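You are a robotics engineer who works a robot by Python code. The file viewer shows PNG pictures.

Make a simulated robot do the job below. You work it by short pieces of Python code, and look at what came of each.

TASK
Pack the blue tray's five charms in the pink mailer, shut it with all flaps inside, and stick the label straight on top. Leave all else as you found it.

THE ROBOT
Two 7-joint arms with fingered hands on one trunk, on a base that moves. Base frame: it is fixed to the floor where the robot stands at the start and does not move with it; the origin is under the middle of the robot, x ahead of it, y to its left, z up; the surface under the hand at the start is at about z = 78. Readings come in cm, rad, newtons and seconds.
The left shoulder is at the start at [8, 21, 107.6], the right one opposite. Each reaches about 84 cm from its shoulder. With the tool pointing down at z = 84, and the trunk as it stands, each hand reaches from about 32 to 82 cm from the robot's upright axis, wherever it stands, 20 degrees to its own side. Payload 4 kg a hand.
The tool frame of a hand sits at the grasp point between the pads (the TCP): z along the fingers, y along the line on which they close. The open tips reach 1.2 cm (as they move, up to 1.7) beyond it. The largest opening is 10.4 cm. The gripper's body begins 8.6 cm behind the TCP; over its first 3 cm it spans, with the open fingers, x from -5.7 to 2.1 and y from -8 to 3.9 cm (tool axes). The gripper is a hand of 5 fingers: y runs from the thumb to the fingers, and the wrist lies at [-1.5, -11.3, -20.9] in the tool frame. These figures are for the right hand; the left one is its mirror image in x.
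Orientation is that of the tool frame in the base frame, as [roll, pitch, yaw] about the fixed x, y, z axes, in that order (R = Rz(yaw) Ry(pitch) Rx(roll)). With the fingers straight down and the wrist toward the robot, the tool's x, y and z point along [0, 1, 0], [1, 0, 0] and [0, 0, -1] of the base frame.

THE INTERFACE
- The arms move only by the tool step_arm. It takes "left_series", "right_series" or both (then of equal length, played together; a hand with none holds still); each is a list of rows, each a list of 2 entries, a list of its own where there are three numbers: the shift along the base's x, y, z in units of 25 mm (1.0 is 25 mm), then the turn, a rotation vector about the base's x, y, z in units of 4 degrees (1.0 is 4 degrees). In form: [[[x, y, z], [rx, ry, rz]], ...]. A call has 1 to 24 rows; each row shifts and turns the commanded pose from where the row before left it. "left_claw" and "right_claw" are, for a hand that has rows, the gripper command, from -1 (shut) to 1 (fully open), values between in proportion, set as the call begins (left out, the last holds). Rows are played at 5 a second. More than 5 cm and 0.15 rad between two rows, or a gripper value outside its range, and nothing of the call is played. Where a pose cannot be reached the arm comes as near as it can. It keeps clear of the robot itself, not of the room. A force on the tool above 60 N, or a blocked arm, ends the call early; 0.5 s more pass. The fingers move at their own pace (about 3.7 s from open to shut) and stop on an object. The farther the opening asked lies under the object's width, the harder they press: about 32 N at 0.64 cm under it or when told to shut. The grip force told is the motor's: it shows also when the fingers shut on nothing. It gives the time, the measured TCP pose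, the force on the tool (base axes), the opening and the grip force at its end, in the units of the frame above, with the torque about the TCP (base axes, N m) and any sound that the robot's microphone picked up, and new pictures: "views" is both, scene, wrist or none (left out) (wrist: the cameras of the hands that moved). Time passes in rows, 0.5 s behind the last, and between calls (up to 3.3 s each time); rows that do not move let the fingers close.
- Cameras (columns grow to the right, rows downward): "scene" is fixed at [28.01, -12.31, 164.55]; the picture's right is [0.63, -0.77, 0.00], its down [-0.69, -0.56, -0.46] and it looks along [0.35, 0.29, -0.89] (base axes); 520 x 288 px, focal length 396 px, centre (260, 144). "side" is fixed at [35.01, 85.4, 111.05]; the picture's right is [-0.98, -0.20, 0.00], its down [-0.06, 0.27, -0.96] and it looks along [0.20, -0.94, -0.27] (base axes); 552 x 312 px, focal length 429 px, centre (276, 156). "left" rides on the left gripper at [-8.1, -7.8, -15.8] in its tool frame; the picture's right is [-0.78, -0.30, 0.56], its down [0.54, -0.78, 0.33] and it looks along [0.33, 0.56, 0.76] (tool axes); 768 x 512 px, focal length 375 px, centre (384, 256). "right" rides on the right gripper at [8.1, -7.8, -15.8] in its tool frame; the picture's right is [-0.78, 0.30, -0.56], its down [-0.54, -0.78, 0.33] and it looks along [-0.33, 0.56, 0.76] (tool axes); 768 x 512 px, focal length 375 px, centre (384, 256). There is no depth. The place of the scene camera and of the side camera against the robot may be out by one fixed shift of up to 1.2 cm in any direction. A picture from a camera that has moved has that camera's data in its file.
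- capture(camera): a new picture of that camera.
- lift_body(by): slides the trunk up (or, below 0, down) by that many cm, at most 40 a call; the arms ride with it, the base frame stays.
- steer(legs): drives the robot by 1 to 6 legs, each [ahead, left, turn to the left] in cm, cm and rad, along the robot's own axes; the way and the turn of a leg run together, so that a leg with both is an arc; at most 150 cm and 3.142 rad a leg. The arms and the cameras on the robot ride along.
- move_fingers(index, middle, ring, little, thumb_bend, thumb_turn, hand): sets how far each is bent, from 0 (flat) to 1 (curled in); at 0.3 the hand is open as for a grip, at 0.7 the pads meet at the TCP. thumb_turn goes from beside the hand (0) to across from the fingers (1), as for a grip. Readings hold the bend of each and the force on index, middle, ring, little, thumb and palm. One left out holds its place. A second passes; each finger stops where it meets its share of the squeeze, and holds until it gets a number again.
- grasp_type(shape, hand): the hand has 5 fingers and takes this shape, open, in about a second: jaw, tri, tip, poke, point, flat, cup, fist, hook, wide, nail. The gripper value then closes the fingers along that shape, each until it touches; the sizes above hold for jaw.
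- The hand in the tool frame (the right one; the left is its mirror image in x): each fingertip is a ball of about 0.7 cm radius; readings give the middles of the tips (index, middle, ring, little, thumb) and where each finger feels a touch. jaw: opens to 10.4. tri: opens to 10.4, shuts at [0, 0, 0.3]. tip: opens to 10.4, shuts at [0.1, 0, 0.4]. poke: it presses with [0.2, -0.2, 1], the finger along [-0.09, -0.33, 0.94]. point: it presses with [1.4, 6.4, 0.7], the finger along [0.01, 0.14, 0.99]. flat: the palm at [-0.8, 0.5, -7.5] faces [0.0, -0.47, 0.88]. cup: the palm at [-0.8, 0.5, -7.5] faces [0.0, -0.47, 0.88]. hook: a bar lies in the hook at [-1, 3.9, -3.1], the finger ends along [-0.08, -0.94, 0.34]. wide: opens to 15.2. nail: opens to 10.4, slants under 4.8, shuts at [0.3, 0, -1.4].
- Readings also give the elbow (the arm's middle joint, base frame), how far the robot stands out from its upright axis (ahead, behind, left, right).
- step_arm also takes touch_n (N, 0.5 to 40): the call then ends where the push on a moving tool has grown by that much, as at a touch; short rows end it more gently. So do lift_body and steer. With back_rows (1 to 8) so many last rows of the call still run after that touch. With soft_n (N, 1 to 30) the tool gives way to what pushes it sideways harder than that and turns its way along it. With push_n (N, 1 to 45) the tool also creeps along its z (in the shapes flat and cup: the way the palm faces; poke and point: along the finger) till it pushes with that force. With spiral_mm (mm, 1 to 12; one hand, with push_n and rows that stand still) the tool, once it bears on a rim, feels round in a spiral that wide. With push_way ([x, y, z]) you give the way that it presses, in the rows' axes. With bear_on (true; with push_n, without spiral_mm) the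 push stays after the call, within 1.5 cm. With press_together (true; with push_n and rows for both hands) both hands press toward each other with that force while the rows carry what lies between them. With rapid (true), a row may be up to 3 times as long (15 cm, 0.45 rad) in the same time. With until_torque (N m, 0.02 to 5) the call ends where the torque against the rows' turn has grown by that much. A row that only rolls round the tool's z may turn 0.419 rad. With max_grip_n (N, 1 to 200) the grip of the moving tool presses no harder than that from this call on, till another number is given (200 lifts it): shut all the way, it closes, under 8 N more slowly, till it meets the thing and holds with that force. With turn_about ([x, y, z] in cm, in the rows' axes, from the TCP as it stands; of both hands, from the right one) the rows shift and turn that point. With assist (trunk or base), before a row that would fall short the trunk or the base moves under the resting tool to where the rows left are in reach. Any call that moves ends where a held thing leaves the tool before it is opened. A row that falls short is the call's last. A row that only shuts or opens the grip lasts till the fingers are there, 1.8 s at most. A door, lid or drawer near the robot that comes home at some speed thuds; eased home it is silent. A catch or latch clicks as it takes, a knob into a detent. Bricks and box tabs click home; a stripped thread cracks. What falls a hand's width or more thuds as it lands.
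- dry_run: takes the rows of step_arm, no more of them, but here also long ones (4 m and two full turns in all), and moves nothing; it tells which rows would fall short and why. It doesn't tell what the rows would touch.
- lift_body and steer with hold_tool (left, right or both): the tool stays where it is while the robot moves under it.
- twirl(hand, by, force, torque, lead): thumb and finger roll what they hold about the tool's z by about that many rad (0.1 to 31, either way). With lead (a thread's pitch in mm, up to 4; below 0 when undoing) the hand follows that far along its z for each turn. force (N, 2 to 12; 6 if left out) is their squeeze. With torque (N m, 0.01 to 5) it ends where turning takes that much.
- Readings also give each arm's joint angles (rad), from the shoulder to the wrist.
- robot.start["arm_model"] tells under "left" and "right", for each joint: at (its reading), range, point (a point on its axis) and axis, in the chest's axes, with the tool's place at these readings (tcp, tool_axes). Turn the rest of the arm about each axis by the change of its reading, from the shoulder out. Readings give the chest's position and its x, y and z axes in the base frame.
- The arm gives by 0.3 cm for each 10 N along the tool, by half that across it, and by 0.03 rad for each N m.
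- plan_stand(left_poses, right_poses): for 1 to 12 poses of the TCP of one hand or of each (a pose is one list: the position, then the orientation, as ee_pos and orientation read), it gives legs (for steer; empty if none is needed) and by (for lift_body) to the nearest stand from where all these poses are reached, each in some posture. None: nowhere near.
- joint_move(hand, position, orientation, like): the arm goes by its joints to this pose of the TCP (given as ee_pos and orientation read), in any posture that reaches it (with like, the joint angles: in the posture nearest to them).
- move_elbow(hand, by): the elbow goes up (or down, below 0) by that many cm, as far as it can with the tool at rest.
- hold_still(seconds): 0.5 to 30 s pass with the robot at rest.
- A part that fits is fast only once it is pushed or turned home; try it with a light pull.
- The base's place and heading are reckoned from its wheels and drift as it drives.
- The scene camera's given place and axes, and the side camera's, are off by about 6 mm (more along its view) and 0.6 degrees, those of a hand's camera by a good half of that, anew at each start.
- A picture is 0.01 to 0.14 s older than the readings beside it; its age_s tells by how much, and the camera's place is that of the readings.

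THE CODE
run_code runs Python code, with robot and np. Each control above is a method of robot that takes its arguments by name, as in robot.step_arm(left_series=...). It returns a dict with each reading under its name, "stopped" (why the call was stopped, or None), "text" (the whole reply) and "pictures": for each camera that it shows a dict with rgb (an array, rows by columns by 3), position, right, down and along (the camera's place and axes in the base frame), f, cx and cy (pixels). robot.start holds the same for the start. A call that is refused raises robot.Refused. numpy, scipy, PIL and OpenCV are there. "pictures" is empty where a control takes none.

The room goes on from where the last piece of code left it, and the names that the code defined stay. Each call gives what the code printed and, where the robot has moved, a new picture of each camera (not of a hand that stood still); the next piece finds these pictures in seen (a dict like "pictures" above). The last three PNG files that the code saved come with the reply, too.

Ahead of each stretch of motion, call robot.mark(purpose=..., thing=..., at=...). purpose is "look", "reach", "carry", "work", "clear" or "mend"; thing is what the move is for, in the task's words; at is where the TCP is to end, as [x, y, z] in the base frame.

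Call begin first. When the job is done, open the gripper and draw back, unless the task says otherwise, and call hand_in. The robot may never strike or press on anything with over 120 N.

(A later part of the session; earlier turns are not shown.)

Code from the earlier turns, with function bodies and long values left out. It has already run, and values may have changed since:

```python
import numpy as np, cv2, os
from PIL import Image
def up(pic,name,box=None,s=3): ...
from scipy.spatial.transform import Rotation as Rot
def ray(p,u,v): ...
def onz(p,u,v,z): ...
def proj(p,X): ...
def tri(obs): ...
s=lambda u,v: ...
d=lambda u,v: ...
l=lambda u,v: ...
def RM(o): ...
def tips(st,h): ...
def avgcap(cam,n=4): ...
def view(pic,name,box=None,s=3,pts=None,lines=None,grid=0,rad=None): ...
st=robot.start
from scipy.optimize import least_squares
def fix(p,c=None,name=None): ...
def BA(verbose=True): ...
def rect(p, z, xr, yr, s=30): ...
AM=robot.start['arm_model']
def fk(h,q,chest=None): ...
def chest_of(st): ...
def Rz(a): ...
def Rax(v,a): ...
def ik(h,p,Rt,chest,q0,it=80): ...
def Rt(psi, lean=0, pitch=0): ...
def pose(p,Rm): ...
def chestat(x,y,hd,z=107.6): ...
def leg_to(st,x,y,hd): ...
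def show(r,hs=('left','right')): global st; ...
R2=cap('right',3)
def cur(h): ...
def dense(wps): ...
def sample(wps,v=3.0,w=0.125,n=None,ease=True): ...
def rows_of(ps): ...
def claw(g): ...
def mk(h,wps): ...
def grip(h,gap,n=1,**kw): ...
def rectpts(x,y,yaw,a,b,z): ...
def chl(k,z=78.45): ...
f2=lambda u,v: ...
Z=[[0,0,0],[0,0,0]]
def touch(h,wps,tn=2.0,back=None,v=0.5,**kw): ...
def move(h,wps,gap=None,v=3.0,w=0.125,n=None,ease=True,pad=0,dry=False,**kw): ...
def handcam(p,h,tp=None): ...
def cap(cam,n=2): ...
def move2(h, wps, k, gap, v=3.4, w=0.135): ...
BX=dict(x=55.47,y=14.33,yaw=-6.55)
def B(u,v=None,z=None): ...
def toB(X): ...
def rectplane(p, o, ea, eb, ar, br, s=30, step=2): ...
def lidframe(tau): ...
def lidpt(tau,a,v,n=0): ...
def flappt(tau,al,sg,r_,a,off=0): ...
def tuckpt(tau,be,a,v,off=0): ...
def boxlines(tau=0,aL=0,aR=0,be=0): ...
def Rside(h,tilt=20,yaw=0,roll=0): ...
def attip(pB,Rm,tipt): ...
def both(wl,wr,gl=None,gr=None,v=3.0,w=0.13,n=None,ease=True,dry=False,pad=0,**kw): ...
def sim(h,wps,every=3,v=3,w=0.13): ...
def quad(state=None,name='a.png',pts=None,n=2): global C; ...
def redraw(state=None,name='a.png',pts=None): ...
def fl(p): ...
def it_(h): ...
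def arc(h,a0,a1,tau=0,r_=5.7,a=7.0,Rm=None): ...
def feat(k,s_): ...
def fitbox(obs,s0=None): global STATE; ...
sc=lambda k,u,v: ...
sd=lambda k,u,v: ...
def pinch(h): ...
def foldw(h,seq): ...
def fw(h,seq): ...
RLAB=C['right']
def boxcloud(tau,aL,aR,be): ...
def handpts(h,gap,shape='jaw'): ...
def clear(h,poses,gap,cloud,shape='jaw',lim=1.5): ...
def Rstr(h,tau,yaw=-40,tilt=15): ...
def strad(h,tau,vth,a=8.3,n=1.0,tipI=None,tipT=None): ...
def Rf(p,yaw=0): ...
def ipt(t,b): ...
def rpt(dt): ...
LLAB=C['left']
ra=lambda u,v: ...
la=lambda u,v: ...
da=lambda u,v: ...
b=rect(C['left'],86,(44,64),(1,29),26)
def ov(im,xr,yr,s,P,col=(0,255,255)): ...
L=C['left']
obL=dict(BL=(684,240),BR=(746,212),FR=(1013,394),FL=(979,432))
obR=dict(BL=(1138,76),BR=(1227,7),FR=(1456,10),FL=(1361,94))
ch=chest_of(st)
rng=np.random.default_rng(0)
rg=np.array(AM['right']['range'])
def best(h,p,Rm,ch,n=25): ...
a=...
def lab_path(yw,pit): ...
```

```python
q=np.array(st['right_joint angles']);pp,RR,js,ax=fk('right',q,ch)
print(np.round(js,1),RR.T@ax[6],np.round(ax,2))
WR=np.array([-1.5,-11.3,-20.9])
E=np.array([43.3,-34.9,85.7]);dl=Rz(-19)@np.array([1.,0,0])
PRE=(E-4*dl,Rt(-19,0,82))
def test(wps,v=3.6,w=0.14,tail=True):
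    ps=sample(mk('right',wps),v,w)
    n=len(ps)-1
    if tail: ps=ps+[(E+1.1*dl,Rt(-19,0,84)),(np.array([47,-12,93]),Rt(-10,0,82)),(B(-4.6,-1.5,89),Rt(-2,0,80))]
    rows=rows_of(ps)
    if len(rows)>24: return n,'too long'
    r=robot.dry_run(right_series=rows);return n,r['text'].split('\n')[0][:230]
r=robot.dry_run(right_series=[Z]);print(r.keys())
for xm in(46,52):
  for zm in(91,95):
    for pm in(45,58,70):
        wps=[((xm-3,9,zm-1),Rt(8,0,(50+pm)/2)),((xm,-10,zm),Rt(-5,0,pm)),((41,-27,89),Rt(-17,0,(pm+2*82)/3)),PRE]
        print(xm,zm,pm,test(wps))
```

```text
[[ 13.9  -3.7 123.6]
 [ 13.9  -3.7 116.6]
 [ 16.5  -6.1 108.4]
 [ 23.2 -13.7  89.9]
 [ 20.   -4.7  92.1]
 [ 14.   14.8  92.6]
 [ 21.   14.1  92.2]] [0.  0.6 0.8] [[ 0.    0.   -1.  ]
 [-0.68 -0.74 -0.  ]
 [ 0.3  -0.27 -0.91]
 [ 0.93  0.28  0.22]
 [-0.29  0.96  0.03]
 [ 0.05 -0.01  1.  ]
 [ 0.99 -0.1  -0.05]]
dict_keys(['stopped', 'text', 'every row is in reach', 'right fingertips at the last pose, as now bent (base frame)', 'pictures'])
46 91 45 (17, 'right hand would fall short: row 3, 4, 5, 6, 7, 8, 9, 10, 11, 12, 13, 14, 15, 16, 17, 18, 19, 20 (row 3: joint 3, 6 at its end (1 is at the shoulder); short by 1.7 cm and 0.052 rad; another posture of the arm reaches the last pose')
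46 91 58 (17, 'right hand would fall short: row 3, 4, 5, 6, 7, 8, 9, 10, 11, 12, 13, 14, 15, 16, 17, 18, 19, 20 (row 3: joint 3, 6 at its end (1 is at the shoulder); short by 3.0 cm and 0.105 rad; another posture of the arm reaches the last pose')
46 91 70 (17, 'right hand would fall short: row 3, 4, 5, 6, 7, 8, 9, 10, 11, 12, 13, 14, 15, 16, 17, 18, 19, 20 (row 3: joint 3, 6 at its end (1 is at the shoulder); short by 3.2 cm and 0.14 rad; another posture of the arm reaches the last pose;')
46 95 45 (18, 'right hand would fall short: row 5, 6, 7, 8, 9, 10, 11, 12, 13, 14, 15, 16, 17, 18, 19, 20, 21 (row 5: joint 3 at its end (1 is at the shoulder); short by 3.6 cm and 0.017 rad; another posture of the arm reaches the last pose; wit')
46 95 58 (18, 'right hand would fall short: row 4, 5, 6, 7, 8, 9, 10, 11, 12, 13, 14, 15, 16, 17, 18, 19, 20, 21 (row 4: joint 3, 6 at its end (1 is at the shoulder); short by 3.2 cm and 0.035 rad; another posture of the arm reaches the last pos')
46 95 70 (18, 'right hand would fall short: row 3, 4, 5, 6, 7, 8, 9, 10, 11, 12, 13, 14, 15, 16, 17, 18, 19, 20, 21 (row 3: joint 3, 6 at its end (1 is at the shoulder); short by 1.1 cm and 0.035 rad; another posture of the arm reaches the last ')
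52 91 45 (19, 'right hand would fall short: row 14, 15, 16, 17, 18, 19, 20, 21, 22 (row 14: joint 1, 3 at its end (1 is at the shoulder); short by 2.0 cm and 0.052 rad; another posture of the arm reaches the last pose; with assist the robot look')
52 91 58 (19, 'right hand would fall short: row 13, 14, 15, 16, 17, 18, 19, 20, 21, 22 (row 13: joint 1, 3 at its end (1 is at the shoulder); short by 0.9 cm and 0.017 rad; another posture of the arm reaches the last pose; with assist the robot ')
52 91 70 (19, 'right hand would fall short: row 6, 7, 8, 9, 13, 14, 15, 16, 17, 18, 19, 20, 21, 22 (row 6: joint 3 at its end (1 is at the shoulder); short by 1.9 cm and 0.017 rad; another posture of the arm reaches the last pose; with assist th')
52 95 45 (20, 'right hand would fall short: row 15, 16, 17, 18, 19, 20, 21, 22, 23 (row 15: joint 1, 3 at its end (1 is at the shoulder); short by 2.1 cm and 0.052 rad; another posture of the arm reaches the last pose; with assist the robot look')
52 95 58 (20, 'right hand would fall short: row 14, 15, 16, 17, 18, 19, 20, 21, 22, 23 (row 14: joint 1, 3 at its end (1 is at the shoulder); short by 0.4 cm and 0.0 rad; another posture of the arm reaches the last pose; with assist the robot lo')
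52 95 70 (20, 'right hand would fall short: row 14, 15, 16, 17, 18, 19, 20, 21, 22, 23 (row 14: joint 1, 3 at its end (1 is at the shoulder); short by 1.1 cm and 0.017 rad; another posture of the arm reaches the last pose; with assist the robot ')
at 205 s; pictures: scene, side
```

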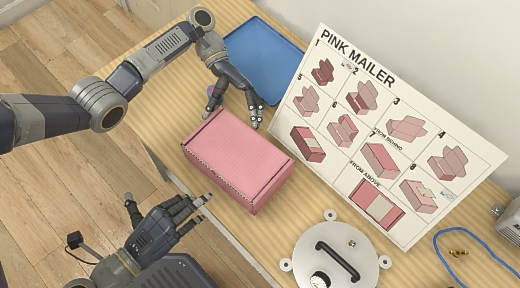

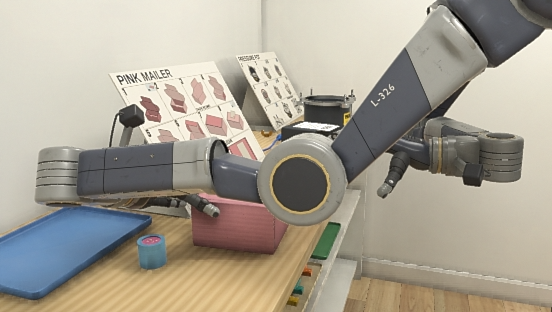

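```python
import time
nmH,hpH,radH=handpts('right',6.0)
def sdbox(X,c,yaw,hs):
    Y=np.abs((X-np.array(c))@Rz(yaw))-np.array(hs)
    return np.linalg.norm(np.maximum(Y,0),axis=1)+np.minimum(Y.max(1),0)
def roomd(X):
    o={}
    o['box']=sdbox(X,(54.3,14.9,82),-2,(6.8,10.9,4.2))
    o['table']=sdbox(X,(39.4+50*.994,-10-50*.11,76),-6.3,(50,100,2))
    o['potlid']=sdbox(X,(49,-17,81),-6,(7.5,7,3.8))
    o['disp']=sdbox(X,(50.6,-39.5,82),-19,(5.6,8,4))
    n=Rz(-6)@np.array([-.866,0,.5]);o['sheet']=(X-np.array([63.0,12,78]))@n+np.maximum(0,-22-X[:,1])
    return o
def armpts(q):
    pp,RR,js,ax=fk('right',q,ch)
    X=np.vstack([pp+hpH@RR.T,js[3]+(js[5]-js[3])*np.linspace(0,1,5)[:,None]])
    return pp,RR,X,np.r_[radH,[5.5,4.5,4.5,4.5,4.8]],js
PRE=(E-3.5*dl,Rt(-19,0,82))
q0=np.array(st['right_joint angles'])
def optpath(qe0,N=10):
    qe,e,m,js=ik('right',PRE[0],PRE[1],ch,qe0);print('end',qe,e,m)
    Q0=q0+(qe-q0)*np.linspace(0,1,N+1)[1:,None]
    def res(x):
        Q=np.vstack([q0,x.reshape(N,7)]);F=[armpts(q) for q in Q];o=[np.diff(Q,axis=0).ravel()]
        P=np.array([f[0] for f in F]);o.append(np.diff(P,axis=0).ravel()/8)
        o.append(np.concatenate([Rot.from_matrix(b[1]@a[1].T).as_rotvec() for a,b in zip(F[:-1],F[1:])])*1.5)
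        for i,f in enumerate(F[1:-1]):
            d=np.min(list(roomd(f[2]).values()),0)-f[3];o.append([np.linalg.norm(np.minimum(d-3,0))*.5,min(0,np.linalg.norm(f[4][3][:2]-[8.4,18.5])-25)*.2])
        o.append((F[-1][0]-PRE[0])*3);o.append(Rot.from_matrix(F[-1][1]@PRE[1].T).as_rotvec()*60)
        o.append(np.minimum(np.minimum(Q[1:]-rg[:,0],rg[:,1]-Q[1:])-.15,0).ravel()*3)
        return np.concatenate(o)
    so=least_squares(res,Q0.ravel(),max_nfev=25)
    Q=np.vstack([q0,so.x.reshape(N,7)]);print('cost',so.cost)
    for q in Q:
        f=armpts(q);print(q.round(2),f[0].round(1),np.degrees(Rot.from_matrix(f[1]).as_euler('xyz')).round(0),'el',f[4][3].round(0),'wr',f[4][5].round(0),round((np.min(list(roomd(f[2]).values()),0)-f[3]).min(),1))
    return Q
t0=time.time()
QA=optpath([-0.77,-0.3,1.45,1.18,-0.29,1.06,0.64]);print(time.time()-t0)
QB=optpath([1.6,.6,-1.8,1.2,.8,1.4,0]);print(time.time()-t0)
for Q in(QA,QB):
    wps=[fk('right',q,ch)[:2] for q in Q[1:-1]]+[PRE];print(test([tuple(w_) for w_ in wps]))
```

```text
end [-0.37 -0.32  1.15  1.25 -0.34  1.16  0.69] 5.1823930739013756e-14 0.8306083487001061
cost 4.5226008640822
[ 0.62  0.42 -2.57  1.95 -1.3  -1.97  1.57] [37.4 13.9 87.8] [130.  -0.  84.] el [ 23. -14.  90.] wr [14. 15. 93.] 7.9
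[ 0.51  0.18 -2.07  1.96 -1.28 -1.93  1.27] [40.8 12.  89.4] [140.   3.  68.] el [18. -9. 87.] wr [20. 19. 98.] 5.7
[ 0.24  0.02 -1.52  2.01 -1.32 -1.84  1.07] [42.4  8.1 90.4] [146.   6.  60.] el [14. -6. 87.] wr [ 24.  18. 101.] 5.5
[-0.05 -0.19 -0.97  2.14 -1.36 -1.57  0.97] [43.2  3.1 90.8] [147.   7.  59.] el [ 7. -5. 87.] wr [ 25.  14. 102.] 6.0
[-0.13 -0.43 -0.59  2.28 -1.29 -1.17  0.92] [43.7 -2.7 90.9] [145.   6.  61.] el [-0. -5. 90.] wr [ 25.   7. 102.] 8.0
[-0.11 -0.6  -0.25  2.34 -1.13 -0.77  0.9 ] [44.1 -8.6 91. ] [141.   6.  64.] el [-5. -4. 93.] wr [ 24.   1. 100.] 3.4
[-0.08 -0.69  0.1   2.31 -0.93 -0.36  0.89] [ 43.9 -14.4  91.2] [136.   7.  66.] el [-7. -2. 95.] wr [23. -6. 98.] 3.0
[-0.07 -0.7   0.42  2.18 -0.72  0.04  0.87] [ 43.4 -20.2  91.4] [128.   7.  69.] el [-7. -2. 95.] wr [ 21. -13.  96.] 2.9
[-0.13 -0.63  0.7   1.94 -0.54  0.44  0.82] [ 42.3 -25.9  90.7] [119.   6.  72.] el [-5. -2. 93.] wr [ 19. -20.  91.] 2.9
[-0.25 -0.52  0.91  1.61 -0.39  0.81  0.75] [ 41.3 -30.   88.2] [110.   4.  74.] el [-2. -4. 91.] wr [ 18. -25.  85.] 5.8
[-0.37 -0.32  1.14  1.25 -0.33  1.16  0.69] [ 40.  -33.7  85.7] [98. -0. 71.] el [ 3. -4. 88.] wr [ 18. -28.  77.] 3.0
6.396326780319214
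end [ 1.87  1.02 -2.57  1.25  1.2   1.53 -0.1 ] 0.9527072151624516 0.0
cost 10.06547734451178
[ 0.62  0.42 -2.57  1.95 -1.3  -1.97  1.57] [37.4 13.9 87.8] [130.  -0.  84.] el [ 23. -14.  90.] wr [14. 15. 93.] 7.9
[ 0.54  0.49 -2.46  2.02 -0.89 -1.88  1.45] [36.4 14.7 82.3] [149.  10.  93.] el [ 25. -14.  91.] wr [16. 14. 94.] 5.6
[ 0.54  0.59 -2.45  2.03 -0.56 -1.73  1.36] [34.3 14.4 76.9] [165.  16. 107.] el [ 27. -16.  93.] wr [18. 13. 94.] 2.9
[ 0.63  0.71 -2.48  2.   -0.28 -1.44  1.22] [32.7 13.1 71.6] [180.  15. 123.] el [ 28. -19.  95.] wr [21. 10. 92.] 3.0
[ 0.81  0.84 -2.55  1.92 -0.1  -1.    1.02] [32.2 10.4 66.8] [-173.    9.  136.] el [ 27. -23.  98.] wr [25.  5. 89.] 2.9
[ 1.07  0.99 -2.66  1.79 -0.06 -0.41  0.8 ] [32.3  5.7 63.7] [-178.    1.  146.] el [ 22. -28. 102.] wr [27. -4. 85.] 2.7
[ 1.45  1.13 -2.7   1.67 -0.22  0.25  0.61] [32.1 -1.4 65.4] [167.   4. 155.] el [ 13. -32. 105.] wr [ 26. -16.  83.] 2.8
[ 1.74  1.24 -2.59  1.54 -0.23  0.83  0.4 ] [31.8 -9.7 71.3] [153.  13. 155.] el [  4. -31. 109.] wr [ 22. -27.  85.] 2.8
[ 1.81  1.31 -2.52  1.37  0.08  1.21  0.24] [ 34.5 -18.   78.4] [137.  20. 140.] el [  2. -31. 110.] wr [ 19. -35.  86.] 2.9
[ 1.88  1.27 -2.55  1.25  0.53  1.43  0.14] [ 36.9 -26.2  84.3] [116.  18. 111.] el [  1. -30. 109.] wr [ 15. -36.  84.] 2.7
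[ 1.92  1.   -2.54  1.25  1.14  1.49 -0.08] [ 40.  -33.8  85.7] [98.  0. 71.] el [  1. -26. 102.] wr [ 18. -28.  77.] 3.0
11.604101657867432
(19, 'right hand would fall short: row 11, 12, 13, 14, 15, 16, 17, 18, 19, 20, 21, 22 (row 11: joint 3 at its end (1 is at the shoulder); short by 1.8 cm and 0.035 rad; another posture of the arm reaches the last pose; with assist the r')
(31, 'too long')
at 205 s; pictures: scene, side
```

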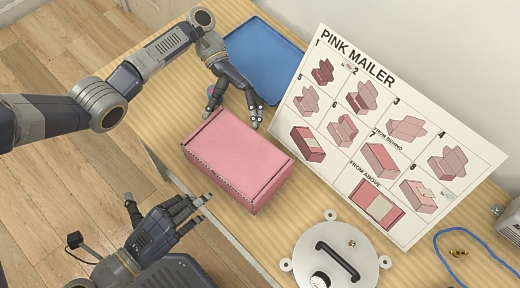

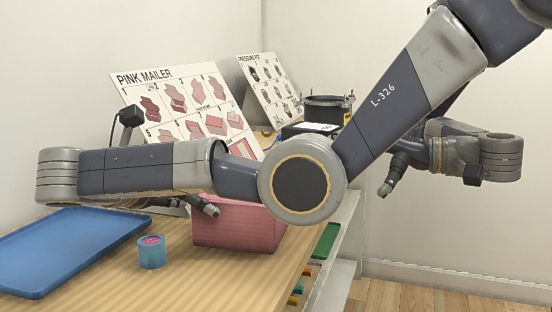

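```python
import re
def eul(r,p,y): return Rot.from_euler('xyz',[r,p,y],degrees=True).as_matrix()
def clr(wps):
    return min((np.min(list(roomd(p+hpH@Rm.T).values()),0)-radH).min() for p,Rm in sample(mk('right',wps),2,.1)[:-2])
out=[];t0=time.time()
while time.time()-t0<100:
    a=dict(x1=rng.uniform(41,48),y1=rng.uniform(0,10),z1=rng.uniform(89,95),r1=rng.uniform(135,160),w1=rng.uniform(40,70),
           x2=rng.uniform(43,54),z2=rng.uniform(91,96),r2=rng.uniform(120,150),w2=rng.uniform(50,80),x3=rng.uniform(41,46),z3=rng.uniform(89,93),r3=rng.uniform(108,130),w3=rng.uniform(60,85))
    wps=[(np.array((a['x1'],a['y1'],a['z1'])),eul(a['r1'],4,a['w1'])),(np.array((a['x2'],-12,a['z2'])),eul(a['r2'],4,a['w2'])),(np.array((a['x3'],-25,a['z3'])),eul(a['r3'],3,a['w3'])),PRE]
    c=clr(wps)
    if c<2.2: continue
    n,tx=test(wps,4,.145)
    bad=0 if 'every row' in tx else (99 if tx=='too long' else len(tx.split('(')[0].split(',')))
    out.append((bad,n,round(c,1),{k:round(v) for k,v in a.items()},tx[27:150],wps))
out.sort(key=lambda o:o[:2]);print(len(out))
for o in out[:12]: print(o[:5])
```

```text
296
(0, 19, np.float64(4.2), {'x1': 41, 'y1': 3, 'z1': 94, 'r1': 153, 'w1': 48, 'x2': 49, 'z2': 93, 'r2': 141, 'w2': 63, 'x3': 45, 'z3': 93, 'r3': 127, 'w3': 63}, '')
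(0, 19, np.float64(3.0), {'x1': 41, 'y1': 5, 'z1': 91, 'r1': 154, 'w1': 46, 'x2': 44, 'z2': 92, 'r2': 140, 'w2': 55, 'x3': 42, 'z3': 92, 'r3': 119, 'w3': 67}, '')
(0, 20, np.float64(2.8), {'x1': 42, 'y1': 4, 'z1': 93, 'r1': 142, 'w1': 41, 'x2': 45, 'z2': 94, 'r2': 143, 'w2': 77, 'x3': 44, 'z3': 91, 'r3': 115, 'w3': 74}, '')
(0, 21, np.float64(3.4), {'x1': 48, 'y1': 7, 'z1': 93, 'r1': 159, 'w1': 46, 'x2': 53, 'z2': 91, 'r2': 140, 'w2': 58, 'x3': 45, 'z3': 93, 'r3': 120, 'w3': 70}, '')
(1, 20, np.float64(3.0), {'x1': 42, 'y1': 7, 'z1': 94, 'r1': 156, 'w1': 44, 'x2': 47, 'z2': 92, 'r2': 146, 'w2': 77, 'x3': 45, 'z3': 92, 'r3': 120, 'w3': 83}, ": row 23 (row 23: the arm would meet the robot's body; short by 15.9 cm and 0.087 rad; another posture of the arm reaches t")
(6, 17, np.float64(2.9), {'x1': 43, 'y1': 5, 'z1': 92, 'r1': 142, 'w1': 61, 'x2': 45, 'z2': 91, 'r2': 144, 'w2': 55, 'x3': 46, 'z3': 92, 'r3': 116, 'w3': 66}, ': row 15, 16, 17, 18, 19, 20 (row 15: joint 1, 3 at its end (1 is at the shoulder); short by 3.0 cm and 0.07 rad; another p')
(6, 17, np.float64(3.7), {'x1': 46, 'y1': 2, 'z1': 94, 'r1': 141, 'w1': 56, 'x2': 44, 'z2': 94, 'r2': 140, 'w2': 77, 'x3': 45, 'z3': 92, 'r3': 115, 'w3': 83}, ': row 15, 16, 17, 18, 19, 20 (row 15: joint 1, 3 at its end (1 is at the shoulder); short by 2.8 cm and 0.087 rad; another ')
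(6, 18, np.float64(3.2), {'x1': 43, 'y1': 4, 'z1': 90, 'r1': 157, 'w1': 68, 'x2': 50, 'z2': 95, 'r2': 131, 'w2': 80, 'x3': 45, 'z3': 92, 'r3': 110, 'w3': 83}, ': row 16, 17, 18, 19, 20, 21 (row 16: joint 1, 3 at its end (1 is at the shoulder); short by 4.0 cm and 0.105 rad; another ')
(6, 18, np.float64(3.2), {'x1': 46, 'y1': 4, 'z1': 95, 'r1': 136, 'w1': 66, 'x2': 47, 'z2': 91, 'r2': 148, 'w2': 73, 'x3': 46, 'z3': 92, 'r3': 121, 'w3': 75}, ': row 16, 17, 18, 19, 20, 21 (row 16: joint 1, 3 at its end (1 is at the shoulder); short by 3.9 cm and 0.105 rad; another ')
(6, 19, np.float64(2.4), {'x1': 41, 'y1': 8, 'z1': 93, 'r1': 150, 'w1': 65, 'x2': 45, 'z2': 94, 'r2': 149, 'w2': 75, 'x3': 46, 'z3': 91, 'r3': 110, 'w3': 77}, ': row 17, 18, 19, 20, 21, 22 (row 17: joint 1, 3 at its end (1 is at the shoulder); short by 1.0 cm and 0.017 rad; another ')
(6, 21, np.float64(4.1), {'x1': 41, 'y1': 8, 'z1': 95, 'r1': 141, 'w1': 44, 'x2': 48, 'z2': 93, 'r2': 144, 'w2': 62, 'x3': 45, 'z3': 93, 'r3': 116, 'w3': 84}, ': row 19, 20, 21, 22, 23, 24 (row 19: joint 1, 3, 7 at its end (1 is at the shoulder); short by 4.0 cm and 0.122 rad; anoth')
(7, 16, np.float64(3.0), {'x1': 45, 'y1': 4, 'z1': 91, 'r1': 137, 'w1': 64, 'x2': 49, 'z2': 94, 'r2': 136, 'w2': 55, 'x3': 45, 'z3': 92, 'r3': 118, 'w3': 69}, ': row 13, 14, 15, 16, 17, 18, 19 (row 13: joint 1, 3 at its end (1 is at the shoulder); short by 3.9 cm and 0.105 rad; anot')
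at 205 s; pictures: scene, side
```

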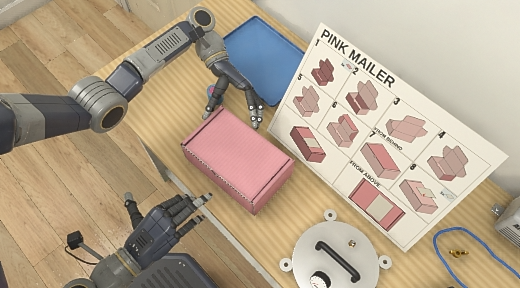

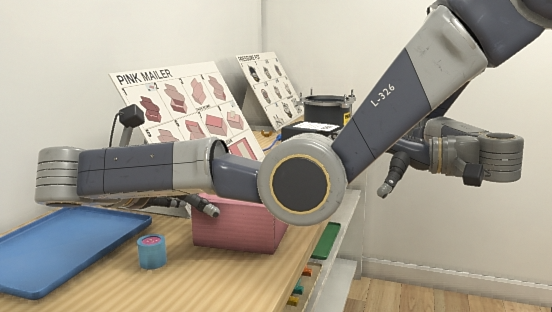

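```python
def mkw(a): return [(np.array((a['x1'],a['y1'],a['z1'])),eul(a['r1'],4,a['w1'])),(np.array((a['x2'],-12,a['z2'])),eul(a['r2'],4,a['w2'])),(np.array((a['x3'],-25,a['z3'])),eul(a['r3'],3,a['w3'])),PRE]
cands=[out[0][3],out[1][3],dict(x1=42,y1=4,z1=93,r1=153,w1=45,x2=46,z2=93.5,r2=141,w2=58,x3=43,z3=92,r3=120,w3=67),dict(x1=43,y1=5,z1=93,r1=152,w1=42,x2=46,z2=93.5,r2=140,w2=55,x3=43,z3=92,r3=120,w3=66)]
for a0 in cands:
    ok=[]
    for i in range(14):
        a={k:v+(rng.normal()*(0.4 if k[0] in 'xyz' else 1.5) if i else 0) for k,v in a0.items()}
        n,tx=test(mkw(a),4,.145);ok.append('ok' if 'every' in tx else tx[tx.find('('):][:24])
    print(n,round(clr(mkw(a0)),1),ok)
# visibility of label from right camera along the way
labc=np.array([[44.45,-31.4,85.7],[42.1,-38.5,85.7],[52.6,-42.2,85.7],[55.1,-35.1,85.7]])
def campic(h,p,Rm):
    base=C[h];p0,R0_=cur(h);o=dict(base);T=Rm@R0_.T
    o['position']=p+T@(np.array(base['position'])-p0)
    for k in('right','down','along'):o[k]=T@np.array(base[k])
    return o
for i,(p,Rm) in enumerate(sample(mk('right',mkw(cands[2])),4,.145)):
    if i>9: print(i,p.round(1),proj(campic('right',p,Rm),labc).round(0).tolist())
```

```text
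20 4.5 ['ok', '(row 16: joint 1, 3 at i', '(row 17: joint 1, 3 at i', 'ok', 'ok', '(row 16: joint 1, 3 at i', 'ok', 'ok', '(row 16: joint 1, 3 at i', '(row 16: joint 1, 3 at i', 'ok', 'ok', 'ok', '(row 17: joint 1, 3 at i']
19 3.3 ['ok', '(row 13: the arm would m', '(row 14: joint 1, 3 at i', 'ok', 'ok', 'ok', 'ok', '(row 14: the arm would m', 'ok', '(row 13: joint 1, 3 at i', 'ok', 'ok', '(row 13: joint 3 at its ', 'ok']
18 3.4 ['(row 15: joint 1, 3 at i', '(row 15: joint 1, 3 at i', 'ok', '(row 14: joint 1, 3 at i', 'ok', 'ok', '(row 14: joint 1, 3 at i', '(row 13: joint 1, 3 at i', 'ok', '(row 15: joint 1, 3 at i', '(row 15: joint 1, 3 at i', 'ok', '(row 15: joint 1, 3 at i', '(row 14: joint 1, 3 at i']
19 3.4 ['(row 15: joint 1, 3 at i', '(row 15: joint 1, 3 at i', '(row 15: joint 1, 3 at i', 'ok', '(row 15: joint 1, 3 at i', 'ok', '(row 15: joint 1, 3 at i', '(row 15: joint 1, 3 at i', '(row 15: joint 1, 3 at i', '(row 15: joint 1, 3 at i', '(row 14: joint 1, 3 at i', '(row 15: joint 1, 3 at i', '(row 15: joint 1, 3 at i', '(row 15: joint 1, 3 at i']
10 [45.3 -6.5 93.4] [[463.0, 376.0], [496.0, 388.0], [458.0, 320.0], [426.0, 303.0]]
11 [ 45.9 -10.2  93.5] [[457.0, 406.0], [495.0, 421.0], [453.0, 346.0], [417.0, 326.0]]
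12 [ 45.9 -14.   93.5] [[443.0, 428.0], [489.0, 446.0], [442.0, 365.0], [402.0, 342.0]]
13 [ 45.2 -17.7  93.2] [[424.0, 439.0], [478.0, 463.0], [427.0, 379.0], [381.0, 352.0]]
14 [ 44.1 -21.3  92.7] [[399.0, 439.0], [464.0, 470.0], [408.0, 389.0], [356.0, 358.0]]
15 [ 43.  -24.9  92. ] [[370.0, 429.0], [446.0, 468.0], [387.0, 393.0], [327.0, 359.0]]
16 [ 42.  -28.2  90.6] [[343.0, 400.0], [431.0, 447.0], [367.0, 389.0], [300.0, 351.0]]
17 [ 41.  -31.1  88.4] [[321.0, 351.0], [418.0, 405.0], [350.0, 374.0], [277.0, 334.0]]
18 [ 40.3 -32.9  86.6] [[307.0, 311.0], [407.0, 369.0], [338.0, 360.0], [262.0, 319.0]]
19 [ 40.  -33.8  85.7] [[299.0, 292.0], [401.0, 352.0], [332.0, 353.0], [255.0, 311.0]]
at 205 s; pictures: scene, side
```

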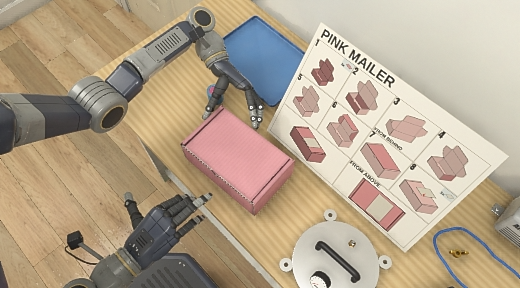

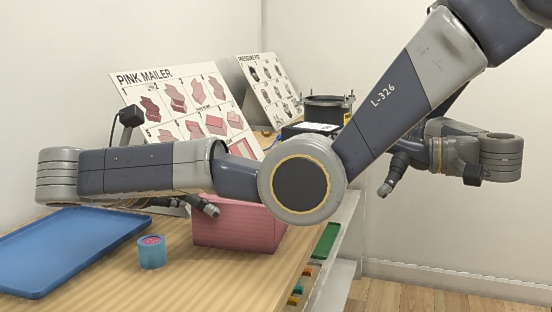

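```python
def segeval(Qs,k=6,pr=False):
    Q=np.vstack([Qs[0]]+[a+(b-a)*np.linspace(0,1,k+1)[1:,None] for a,b in zip(Qs[:-1],Qs[1:])])
    F=[armpts(q) for q in Q]
    if pr:
        for q,f in zip(Q,F):print(q.round(2),f[0].round(1),np.degrees(Rot.from_matrix(f[1]).as_euler('xyz')).round(0),'el',f[4][3].round(0),'wr',f[4][5].round(0),round((np.min(list(roomd(f[2]).values()),0)-f[3]).min(),1))
    return Q,F
def res(x):
    Qs=np.vstack([q0,x.reshape(-1,7)]);Q,F=segeval(Qs,5);o=[np.diff(Q,axis=0).ravel()]
    P=np.array([f[0] for f in F]);o.append(np.diff(P,axis=0).ravel()/5)
    o.append(np.concatenate([Rot.from_matrix(b[1]@a[1].T).as_rotvec() for a,b in zip(F[:-1],F[1:])])*1.5)
    for i,f in enumerate(F[1:-1]):
        dd=roomd(f[2]);
        if i>=len(F)-5: dd.pop('disp')
        d=np.min(list(dd.values()),0)-f[3];o.append([np.linalg.norm(np.minimum(d-5,0))*.5,min(0,np.linalg.norm(f[4][3][:2]-[8.4,18.5])-28.5)*.3,max(0,f[4][3][1]+7)*.3])
    o.append((F[-1][0]-PRE[0])*3);o.append(Rot.from_matrix(F[-1][1]@PRE[1].T).as_rotvec()*60)
    o.append([min(0,Qs[2][5]-.45)*5])
    return np.concatenate(o)
so=least_squares(res,QA[[4,8,10]].ravel(),max_nfev=40);QS=np.vstack([q0,so.x.reshape(-1,7)]);_=segeval(QS,5,True)
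```

```text
[ 0.62  0.42 -2.57  1.95 -1.3  -1.97  1.57] [37.4 13.9 87.8] [130.  -0.  84.] el [ 23. -14.  90.] wr [14. 15. 93.] 7.9
[ 0.37  0.28 -2.13  2.08 -1.2  -1.91  1.34] [38.4 16.5 91.6] [139.  -3.  82.] el [ 21. -10.  88.] wr [ 16.  18. 100.] 9.0
[ 0.12  0.14 -1.7   2.2  -1.1  -1.86  1.11] [38.5 16.5 93.4] [150.  -4.  82.] el [18. -7. 87.] wr [ 18.  17. 106.] 9.8
[-0.12  0.01 -1.26  2.33 -1.01 -1.8   0.87] [37.9 14.1 93.3] [159.  -3.  83.] el [13. -6. 87.] wr [ 20.  14. 109.] 9.4
[-0.37 -0.13 -0.83  2.45 -0.91 -1.74  0.64] [36.9  9.6 92.3] [165.   2.  86.] el [ 9. -6. 87.] wr [ 21.  10. 110.] 8.8
[-0.61 -0.27 -0.39  2.57 -0.81 -1.68  0.4 ] [36.   3.3 92.1] [168.  10.  89.] el [ 6. -9. 88.] wr [ 21.   5. 110.] 9.0
[-0.55 -0.47 -0.2   2.53 -0.72 -1.27  0.41] [39.2  0.5 90.5] [161.  11.  88.] el [ -0. -10.  91.] wr [ 22.   3. 107.] 6.6
[-0.48 -0.68 -0.01  2.48 -0.62 -0.86  0.42] [40.7 -3.1 89.1] [155.  13.  88.] el [ -5. -11.  95.] wr [ 22.  -1. 103.] 6.8
[-0.41 -0.89  0.18  2.43 -0.53 -0.45  0.43] [40.2 -7.1 88.4] [149.  16.  89.] el [-10. -10.  99.] wr [ 20.  -5. 101.] 4.9
[-0.34 -1.1   0.37  2.38 -0.44 -0.03  0.44] [ 37.9 -10.8  89.1] [144.  19.  91.] el [-13.  -9. 105.] wr [16. -9. 99.] 5.3
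[-0.27 -1.31  0.56  2.33 -0.35  0.38  0.45] [ 34.1 -13.5  91.3] [139.  23.  96.] el [-15.  -7. 110.] wr [ 12. -14.  99.] 9.0
[-0.33 -1.14  0.66  2.11 -0.28  0.53  0.46] [ 35.8 -17.9  89.6] [131.  22.  92.] el [-14.  -8. 106.] wr [ 13. -18.  95.] 6.9
[-0.38 -0.97  0.77  1.9  -0.22  0.68  0.47] [ 37.4 -22.6  88.7] [123.  19.  87.] el [-11.  -9. 101.] wr [ 14. -22.  91.] 4.6
[-0.44 -0.81  0.87  1.68 -0.15  0.83  0.48] [ 38.8 -27.1  88.1] [114.  15.  82.] el [-8. -9. 97.] wr [ 15. -26.  87.] 5.0
[-0.5  -0.64  0.98  1.47 -0.09  0.98  0.49] [ 39.7 -30.9  87.3] [106.   8.  76.] el [-4. -9. 93.] wr [ 17. -28.  82.] 5.0
[-0.56 -0.47  1.08  1.25 -0.03  1.13  0.5 ] [ 40.  -33.7  85.7] [98.  0. 71.] el [-0. -8. 90.] wr [ 18. -28.  77.] 3.0
at 205 s; pictures: none, as the robot has not moved
```

```python
def res(x):
    Qs=np.vstack([q0,x.reshape(-1,7)]);Q,F=segeval(Qs,5);o=[np.diff(Q,axis=0).ravel()]
    P=np.array([f[0] for f in F]);o.append(np.diff(P,axis=0).ravel()/5)
    o.append(np.concatenate([Rot.from_matrix(b[1]@a[1].T).as_rotvec() for a,b in zip(F[:-1],F[1:])])*3)
    for i,f in enumerate(F[1:-1]):
        dd=roomd(f[2]);
        if i>=len(F)-5: dd.pop('disp')
        d=np.min(list(dd.values()),0)-f[3];o.append([np.linalg.norm(np.minimum(d-4.5,0))*.6,min(0,np.linalg.norm(f[4][3][:2]-[8.4,18.5])-26)*.3,max(0,f[4][3][1]+7)*.3,min(0,f[4][3][0]+4)*.3])
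    o.append((F[-1][0]-PRE[0])*3);o.append(Rot.from_matrix(F[-1][1]@PRE[1].T).as_rotvec()*60)
    o.append([min(0,Qs[2][5]-.45)*8,max(0,Qs[1][1]+.4)*5])
    return np.concatenate(o)
so=least_squares(res,QA[[4,8,10]].ravel(),max_nfev=40);QS=np.vstack([q0,so.x.reshape(-1,7)]);_=segeval(QS,5,True)
p,Rm=fk('right',QS[2],ch)[:2];print(proj(campic('right',p,Rm),labc).round(0))
```

```text
[ 0.62  0.42 -2.57  1.95 -1.3  -1.97  1.57] [37.4 13.9 87.8] [130.  -0.  84.] el [ 23. -14.  90.] wr [14. 15. 93.] 7.9
[ 0.41  0.28 -2.1   2.06 -1.19 -1.84  1.35] [40.1 16.8 91.6] [139.  -4.  82.] el [ 21. -10.  88.] wr [ 18.  18. 100.] 8.1
[ 0.21  0.14 -1.64  2.17 -1.07 -1.7   1.12] [42.1 16.6 93.9] [147.  -7.  82.] el [17. -7. 87.] wr [ 21.  17. 105.] 8.9
[ 0.01 -0.   -1.18  2.28 -0.96 -1.56  0.9 ] [43.4 13.4 94.4] [153.  -7.  81.] el [13. -5. 87.] wr [ 24.  13. 108.] 8.8
[-0.2  -0.15 -0.72  2.39 -0.84 -1.43  0.67] [43.9  7.5 93.9] [156.  -3.  81.] el [ 8. -5. 87.] wr [ 25.   8. 108.] 8.1
[-0.4  -0.29 -0.26  2.5  -0.73 -1.29  0.45] [43.5 -0.3 94.3] [154.   6.  80.] el [ 4. -7. 88.] wr [ 24.   3. 108.] 9.4
[-0.41 -0.36 -0.03  2.4  -0.68 -0.95  0.52] [47.4 -3.6 93.7] [145.   6.  77.] el [ 2. -7. 89.] wr [ 27.   1. 105.] 8.4
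[-0.42 -0.44  0.2   2.3  -0.63 -0.6   0.59] [49.7 -7.9 93.1] [137.   6.  77.] el [-0. -8. 90.] wr [ 28.  -3. 101.] 5.4
[-0.44 -0.52  0.43  2.2  -0.58 -0.26  0.66] [ 50.3 -12.7  92.9] [130.   7.  78.] el [-2. -8. 92.] wr [27. -9. 98.] 4.5
[-0.45 -0.6   0.66  2.09 -0.53  0.09  0.73] [ 49.  -17.7  93.5] [122.   9.  80.] el [-4. -8. 93.] wr [ 25. -15.  95.] 4.9
[-0.46 -0.68  0.88  1.99 -0.48  0.43  0.8 ] [ 45.9 -22.4  95.3] [116.  12.  82.] el [-5. -9. 94.] wr [ 22. -21.  94.] 6.4
[-0.46 -0.62  0.93  1.84 -0.43  0.57  0.76] [ 45.5 -25.   93.1] [113.  10.  81.] el [-4. -8. 93.] wr [ 22. -23.  91.] 4.6
[-0.45 -0.56  0.98  1.69 -0.38  0.72  0.73] [ 44.8 -27.6  91.1] [110.   8.  80.] el [-3. -7. 92.] wr [ 21. -25.  88.] 4.3
[-0.45 -0.5   1.03  1.55 -0.33  0.86  0.69] [ 43.6 -30.   89.3] [106.   5.  77.] el [-1. -7. 91.] wr [ 20. -27.  84.] 4.2
[-0.45 -0.44  1.08  1.4  -0.28  1.    0.66] [ 42.  -32.1  87.5] [102.   3.  75.] el [ 0. -6. 90.] wr [ 19. -28.  81.] 4.8
[-0.44 -0.38  1.13  1.25 -0.23  1.14  0.62] [ 40.  -33.8  85.7] [98.  0. 71.] el [ 2. -6. 89.] wr [ 18. -28.  77.] 3.0
[[379. 572.]
 [477. 654.]
 [414. 529.]
 [349. 472.]]
at 205 s; pictures: none, as the robot has not moved
```

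```python
robot.mark(purpose='reach',thing='label',at=[44.3,-35.3,85.7])
move('right',[(np.array((42,7,92.5)),eul(149,3,66))],gap=4.5,v=3.2,w=.125)
print(st['right_shape'],st['right_bend'])
ch=chest_of(st);q0=np.array(st['right_joint angles'])
so=least_squares(res,QS[1:].ravel(),max_nfev=40);QS3=np.vstack([q0,so.x.reshape(-1,7)]);print(so.cost);_=segeval(QS3,4,True)
def res2(x):
    Qs=np.vstack([q0,x.reshape(-1,7)]);Q,F=segeval(np.vstack([Qs[0],(Qs[0]+Qs[1])/2,Qs[1:]]),5);o=[np.diff(Q,axis=0).ravel()]
    P=np.array([f[0] for f in F]);o.append(np.diff(P,axis=0).ravel()/5)
    o.append(np.concatenate([Rot.from_matrix(b[1]@a[1].T).as_rotvec() for a,b in zip(F[:-1],F[1:])])*3)
    for i,f in enumerate(F[1:-1]):
        dd=roomd(f[2]);
        if i>=len(F)-5: dd.pop('disp')
        d=np.min(list(dd.values()),0)-f[3];o.append([np.linalg.norm(np.minimum(d-4.5,0))*.6,min(0,np.linalg.norm(f[4][3][:2]-[8.4,18.5])-26)*.3,max(0,f[4][3][1]+5)*.3,min(0,f[4][3][0]+7)*.3])
    o.append((F[-1][0]-PRE[0])*3);o.append(Rot.from_matrix(F[-1][1]@PRE[1].T).as_rotvec()*60)
    o.append([min(0,Qs[1][5]-.4)*8])
    return np.concatenate(o)
so=least_squares(res2,QS[2:].ravel(),max_nfev=40);QS2=np.vstack([q0,so.x.reshape(-1,7)]);print(so.cost);_=segeval(QS2,6,True)
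```

```text
t 206.5 stopped None base [8.42, 18.54, -0.127] chest [8.87, 18.32, 116.65]
  > right joints allow a turn about the tool's z of: [0.873, -5.76]
  right [42.05, 6.97, 92.56] [2.595, 0.058, 1.149] F [-0.4, -0.3, 0.1] gap 4.49 grip 0.2 [0.0, 0.0, 0.1, 0.1, 0.1, 0.1] 
     q [0.75, 0.154, -2.072, 2.204, -1.157, -1.89, 1.026] elb [15.76, -8.75, 87.16]
jaw [0.56, 0.55, 0.52, 0.53, 0.51, 1.0]
7.241902964374608
[ 0.75  0.15 -2.07  2.2  -1.16 -1.89  1.03] [41.8  6.9 92.6] [149.   3.  66.] el [16. -9. 87.] wr [ 23.  15. 105.] 7.5
[ 0.37  0.04 -1.51  2.24 -1.11 -1.71  0.95] [44.3  7.5 94.4] [151.  -3.  67.] el [14. -6. 87.] wr [ 25.  13. 107.] 7.8
[-0.   -0.08 -0.96  2.28 -1.05 -1.54  0.88] [45.4  5.2 94. ] [152.  -4.  67.] el [10. -5. 87.] wr [ 26.  11. 107.] 6.7
[-0.38 -0.19 -0.4   2.33 -1.   -1.36  0.81] [46.   0.4 93.1] [150.  -0.  67.] el [ 7. -6. 88.] wr [ 27.   7. 106.] 6.1
[-0.75 -0.31  0.16  2.37 -0.95 -1.19  0.74] [47.1 -6.1 94.7] [142.   8.  66.] el [  5. -10.  89.] wr [ 27.   3. 105.] 7.9
[-0.67 -0.39  0.34  2.27 -0.86 -0.78  0.77] [50.5 -9.8 93.9] [135.   9.  70.] el [  2. -10.  90.] wr [ 29.  -2. 101.] 5.7
[-0.59 -0.48  0.53  2.17 -0.76 -0.38  0.81] [ 51.5 -14.4  93.2] [129.   9.  73.] el [-0. -9. 91.] wr [29. -8. 98.] 4.7
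[-0.5  -0.56  0.72  2.07 -0.66  0.03  0.85] [ 49.8 -19.5  93.2] [123.  10.  77.] el [-3. -9. 92.] wr [ 26. -15.  95.] 4.6
[-0.42 -0.65  0.9   1.97 -0.56  0.43  0.89] [ 45.4 -24.2  94.6] [117.  11.  80.] el [-5. -8. 93.] wr [ 22. -22.  94.] 5.8
[-0.43 -0.58  0.96  1.79 -0.47  0.61  0.82] [ 45.  -26.7  91.9] [114.   8.  80.] el [-3. -7. 92.] wr [ 21. -24.  90.] 4.3
[-0.44 -0.52  1.01  1.61 -0.38  0.79  0.75] [ 44.  -29.2  89.6] [109.   6.  79.] el [-2. -7. 91.] wr [ 21. -26.  86.] 4.2
[-0.45 -0.46  1.07  1.43 -0.29  0.96  0.67] [ 42.3 -31.6  87.6] [104.   3.  76.] el [-0. -6. 90.] wr [ 20. -28.  82.] 4.7
[-0.46 -0.39  1.13  1.25 -0.19  1.14  0.6 ] [ 40.  -33.8  85.7] [98.  0. 71.] el [ 2. -6. 89.] wr [ 18. -28.  77.] 3.0
10.242356562658175
[ 0.75  0.15 -2.07  2.2  -1.16 -1.89  1.03] [41.8  6.9 92.6] [149.   3.  66.] el [16. -9. 87.] wr [ 23.  15. 105.] 7.5
[ 0.47  0.06 -1.5   2.15 -1.12 -1.51  1.05] [49.2  7.3 95.2] [143.  -6.  68.] el [14. -6. 87.] wr [ 28.  13. 105.] 6.0
[ 0.18 -0.02 -0.93  2.09 -1.09 -1.13  1.08] [54.5  4.4 95.6] [137. -10.  69.] el [12. -5. 87.] wr [ 32.  10. 103.] 6.1
[-0.1  -0.11 -0.35  2.03 -1.05 -0.75  1.1 ] [57.5 -1.  94.2] [132. -10.  71.] el [ 9. -4. 87.] wr [35.  4. 99.] 5.7
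[-0.38 -0.2   0.22  1.97 -1.02 -0.37  1.13] [58.2 -8.3 92.8] [126.  -6.  75.] el [ 6. -5. 88.] wr [35. -4. 96.] 5.2
[-0.66 -0.29  0.79  1.92 -0.98  0.01  1.15] [ 57.1 -16.4  94. ] [119.   2.  79.] el [ 5. -7. 88.] wr [ 33. -13.  94.] 5.2
[-0.95 -0.38  1.36  1.86 -0.95  0.4   1.18] [ 54.7 -23.6  99.1] [111.  13.  83.] el [  5. -11.  89.] wr [ 31. -23.  96.] 9.1
[-0.85 -0.37  1.33  1.76 -0.84  0.52  1.09] [ 53.4 -25.2  95.6] [112.  11.  84.] el [  4. -10.  89.] wr [ 30. -25.  93.] 6.8
[-0.76 -0.36  1.29  1.66 -0.74  0.65  1.01] [ 51.7 -26.9  92.7] [111.   8.  84.] el [ 4. -9. 89.] wr [ 28. -26.  90.] 4.0
[-0.66 -0.35  1.26  1.55 -0.64  0.78  0.93] [ 49.5 -28.5  90.4] [109.   6.  83.] el [ 3. -8. 89.] wr [ 26. -27.  87.] 1.0
[-0.57 -0.35  1.22  1.45 -0.53  0.9   0.84] [ 46.8 -30.3  88.6] [106.   4.  80.] el [ 3. -7. 89.] wr [ 24. -28.  84.] 1.0
[-0.47 -0.34  1.18  1.35 -0.43  1.03  0.76] [ 43.7 -32.   87.1] [102.   2.  76.] el [ 3. -6. 89.] wr [ 21. -28.  80.] 3.2
[-0.38 -0.33  1.15  1.25 -0.32  1.15  0.68] [ 40.  -33.8  85.7] [98.  0. 71.] el [ 3. -4. 89.] wr [ 18. -28.  77.] 3.0
at 206 s; pictures: scene, right, side
```

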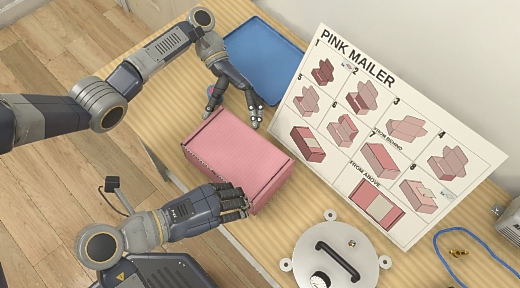

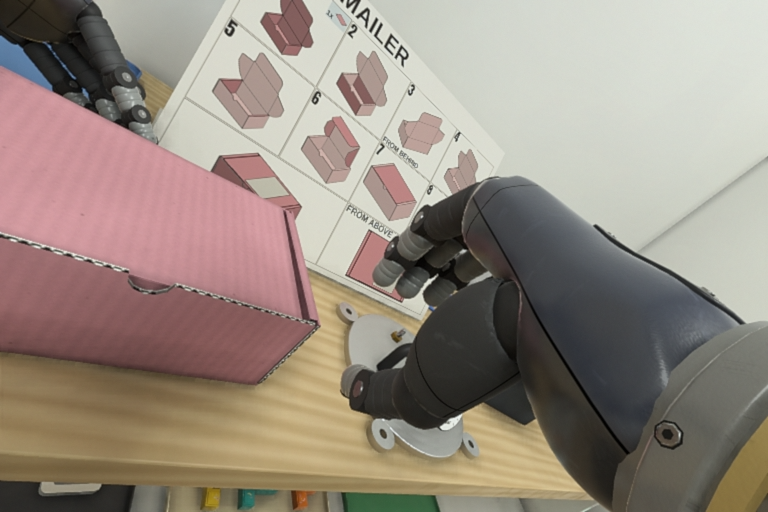

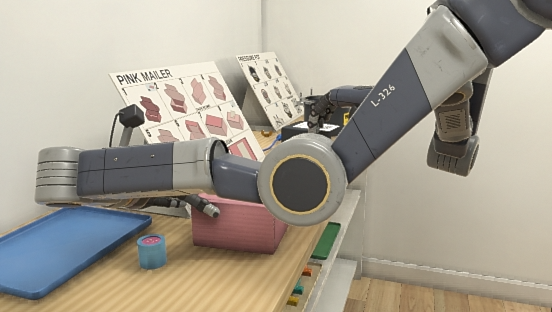

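```python
q1_=np.array([-0.62,-0.38,0.08,2.37,-0.97,-1.12,0.78])
_=segeval(np.vstack([q0,q1_]),5,True)
def jm(q):
    p,Rm=fk('right',q,chest_of(st))[:2]
    r=robot.joint_move(hand='right',position=p.tolist(),orientation=Rot.from_matrix(Rm).as_euler('xyz').tolist(),like=[float(a) for a in q]);show(r,('right',));return r
RB=cap('right',2)
r=jm(q1_)
ch=chest_of(st);q0=np.array(st['right_joint angles'])
def mkw2(a): return [(np.array((a['x2'],-15,a['z2'])),eul(a['r2'],5,a['w2'])),(np.array((a['x3'],-26,a['z3'])),eul(a['r3'],3,a['w3'])),PRE]
for a0 in (dict(x2=44.5,z2=92.7,r2=135,w2=66,x3=42,z3=91,r3=118,w3=70),dict(x2=45,z2=93,r2=128,w2=66,x3=42,z3=91,r3=112,w3=70)):
    ok=[]
    for i in range(10):
        a={k:v+(rng.normal()*(0.4 if k[0] in 'xyz' else 1.5) if i else 0) for k,v in a0.items()}
        n,tx=test(mkw2(a),3.5,.13);ok.append('ok' if 'every' in tx else tx[tx.find('('):][:34])
    print(n,round(clr(mkw2(a0)),1),ok)
```

```text
[ 0.75  0.15 -2.07  2.2  -1.16 -1.89  1.03] [41.8  6.9 92.6] [149.   3.  66.] el [16. -9. 87.] wr [ 23.  15. 105.] 7.5
[ 0.48  0.05 -1.64  2.24 -1.12 -1.74  0.98] [44.   7.6 94.2] [150.  -3.  67.] el [14. -6. 87.] wr [ 25.  14. 107.] 7.8
[ 0.2  -0.06 -1.21  2.27 -1.08 -1.58  0.93] [45.1  6.3 94.2] [152.  -6.  66.] el [11. -5. 87.] wr [ 26.  12. 107.] 7.1
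[-0.07 -0.17 -0.78  2.3  -1.04 -1.43  0.88] [45.6  3.1 93.1] [152.  -5.  65.] el [ 7. -5. 87.] wr [ 26.   9. 106.] 5.9
[-0.35 -0.27 -0.35  2.34 -1.01 -1.27  0.83] [45.7 -1.8 92.4] [149.   0.  65.] el [ 4. -6. 88.] wr [ 27.   6. 105.] 6.8
[-0.62 -0.38  0.08  2.37 -0.97 -1.12  0.78] [46.2 -7.5 93.8] [143.   8.  65.] el [  2. -10.  90.] wr [ 26.   2. 104.] 6.4
t 211.1 stopped None base [8.42, 18.54, -0.127] chest [8.95, 18.27, 116.63]
  right [46.18, -7.62, 93.76] [2.488, 0.136, 1.136] F [-0.4, -0.6, 0.6] gap 4.55 grip 0.0 [0.0, 0.0, 0.0, 0.0, 0.1, 0.0] 
     q [-0.644, -0.394, 0.101, 2.381, -0.965, -1.121, 0.791] elb [1.87, -9.95, 89.46]
11 2.7 ['ok', 'ok', 'ok', 'ok', 'ok', 'ok', 'ok', 'ok', 'ok', 'ok']
11 2.7 ['ok', 'ok', 'ok', 'ok', '(row 12: joint 7 at its end (1 is ', 'ok', '(row 12: joint 7 at its end (1 is ', '(row 12: joint 7 at its end (1 is ', 'ok', '(row 12: joint 7 at its end (1 is ']
at 211 s; pictures: scene, right, side
```

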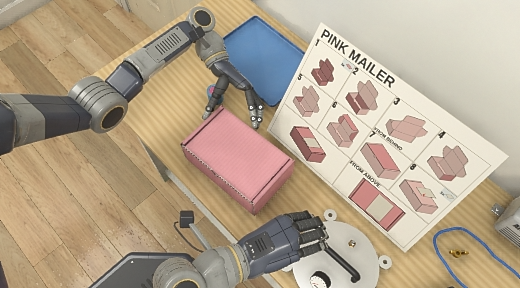

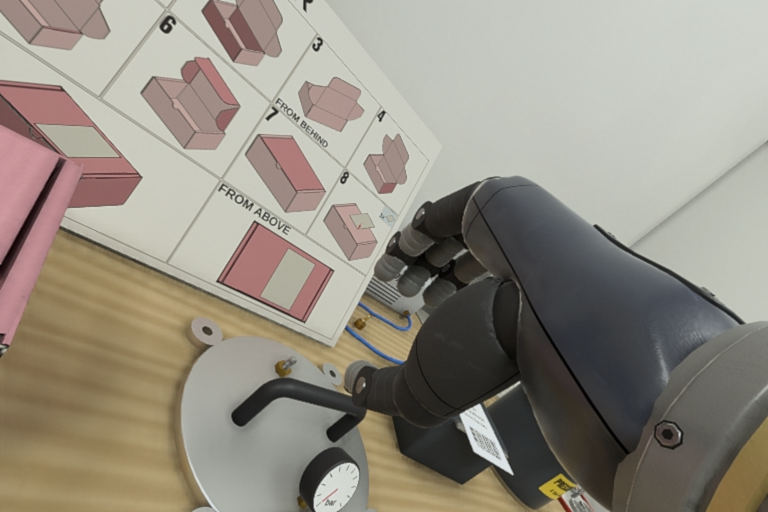

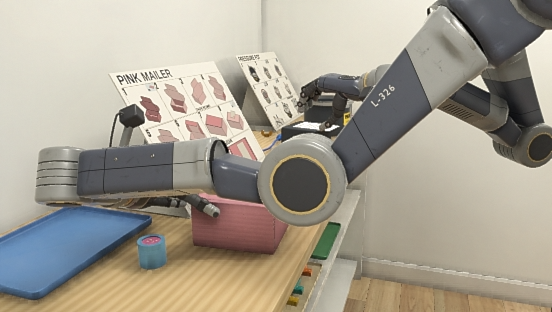

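```python
R3=cap('right',3);L3=cap('left',2)
view(R3,'a.png',(280,360,560,512),5,pts=labc)
view(L3,'b.png',(400,20,640,200),5,pts=list(labc)+list(tips(st,'right')))
```

```text
at 211 s; pictures: a.png, b.png
```

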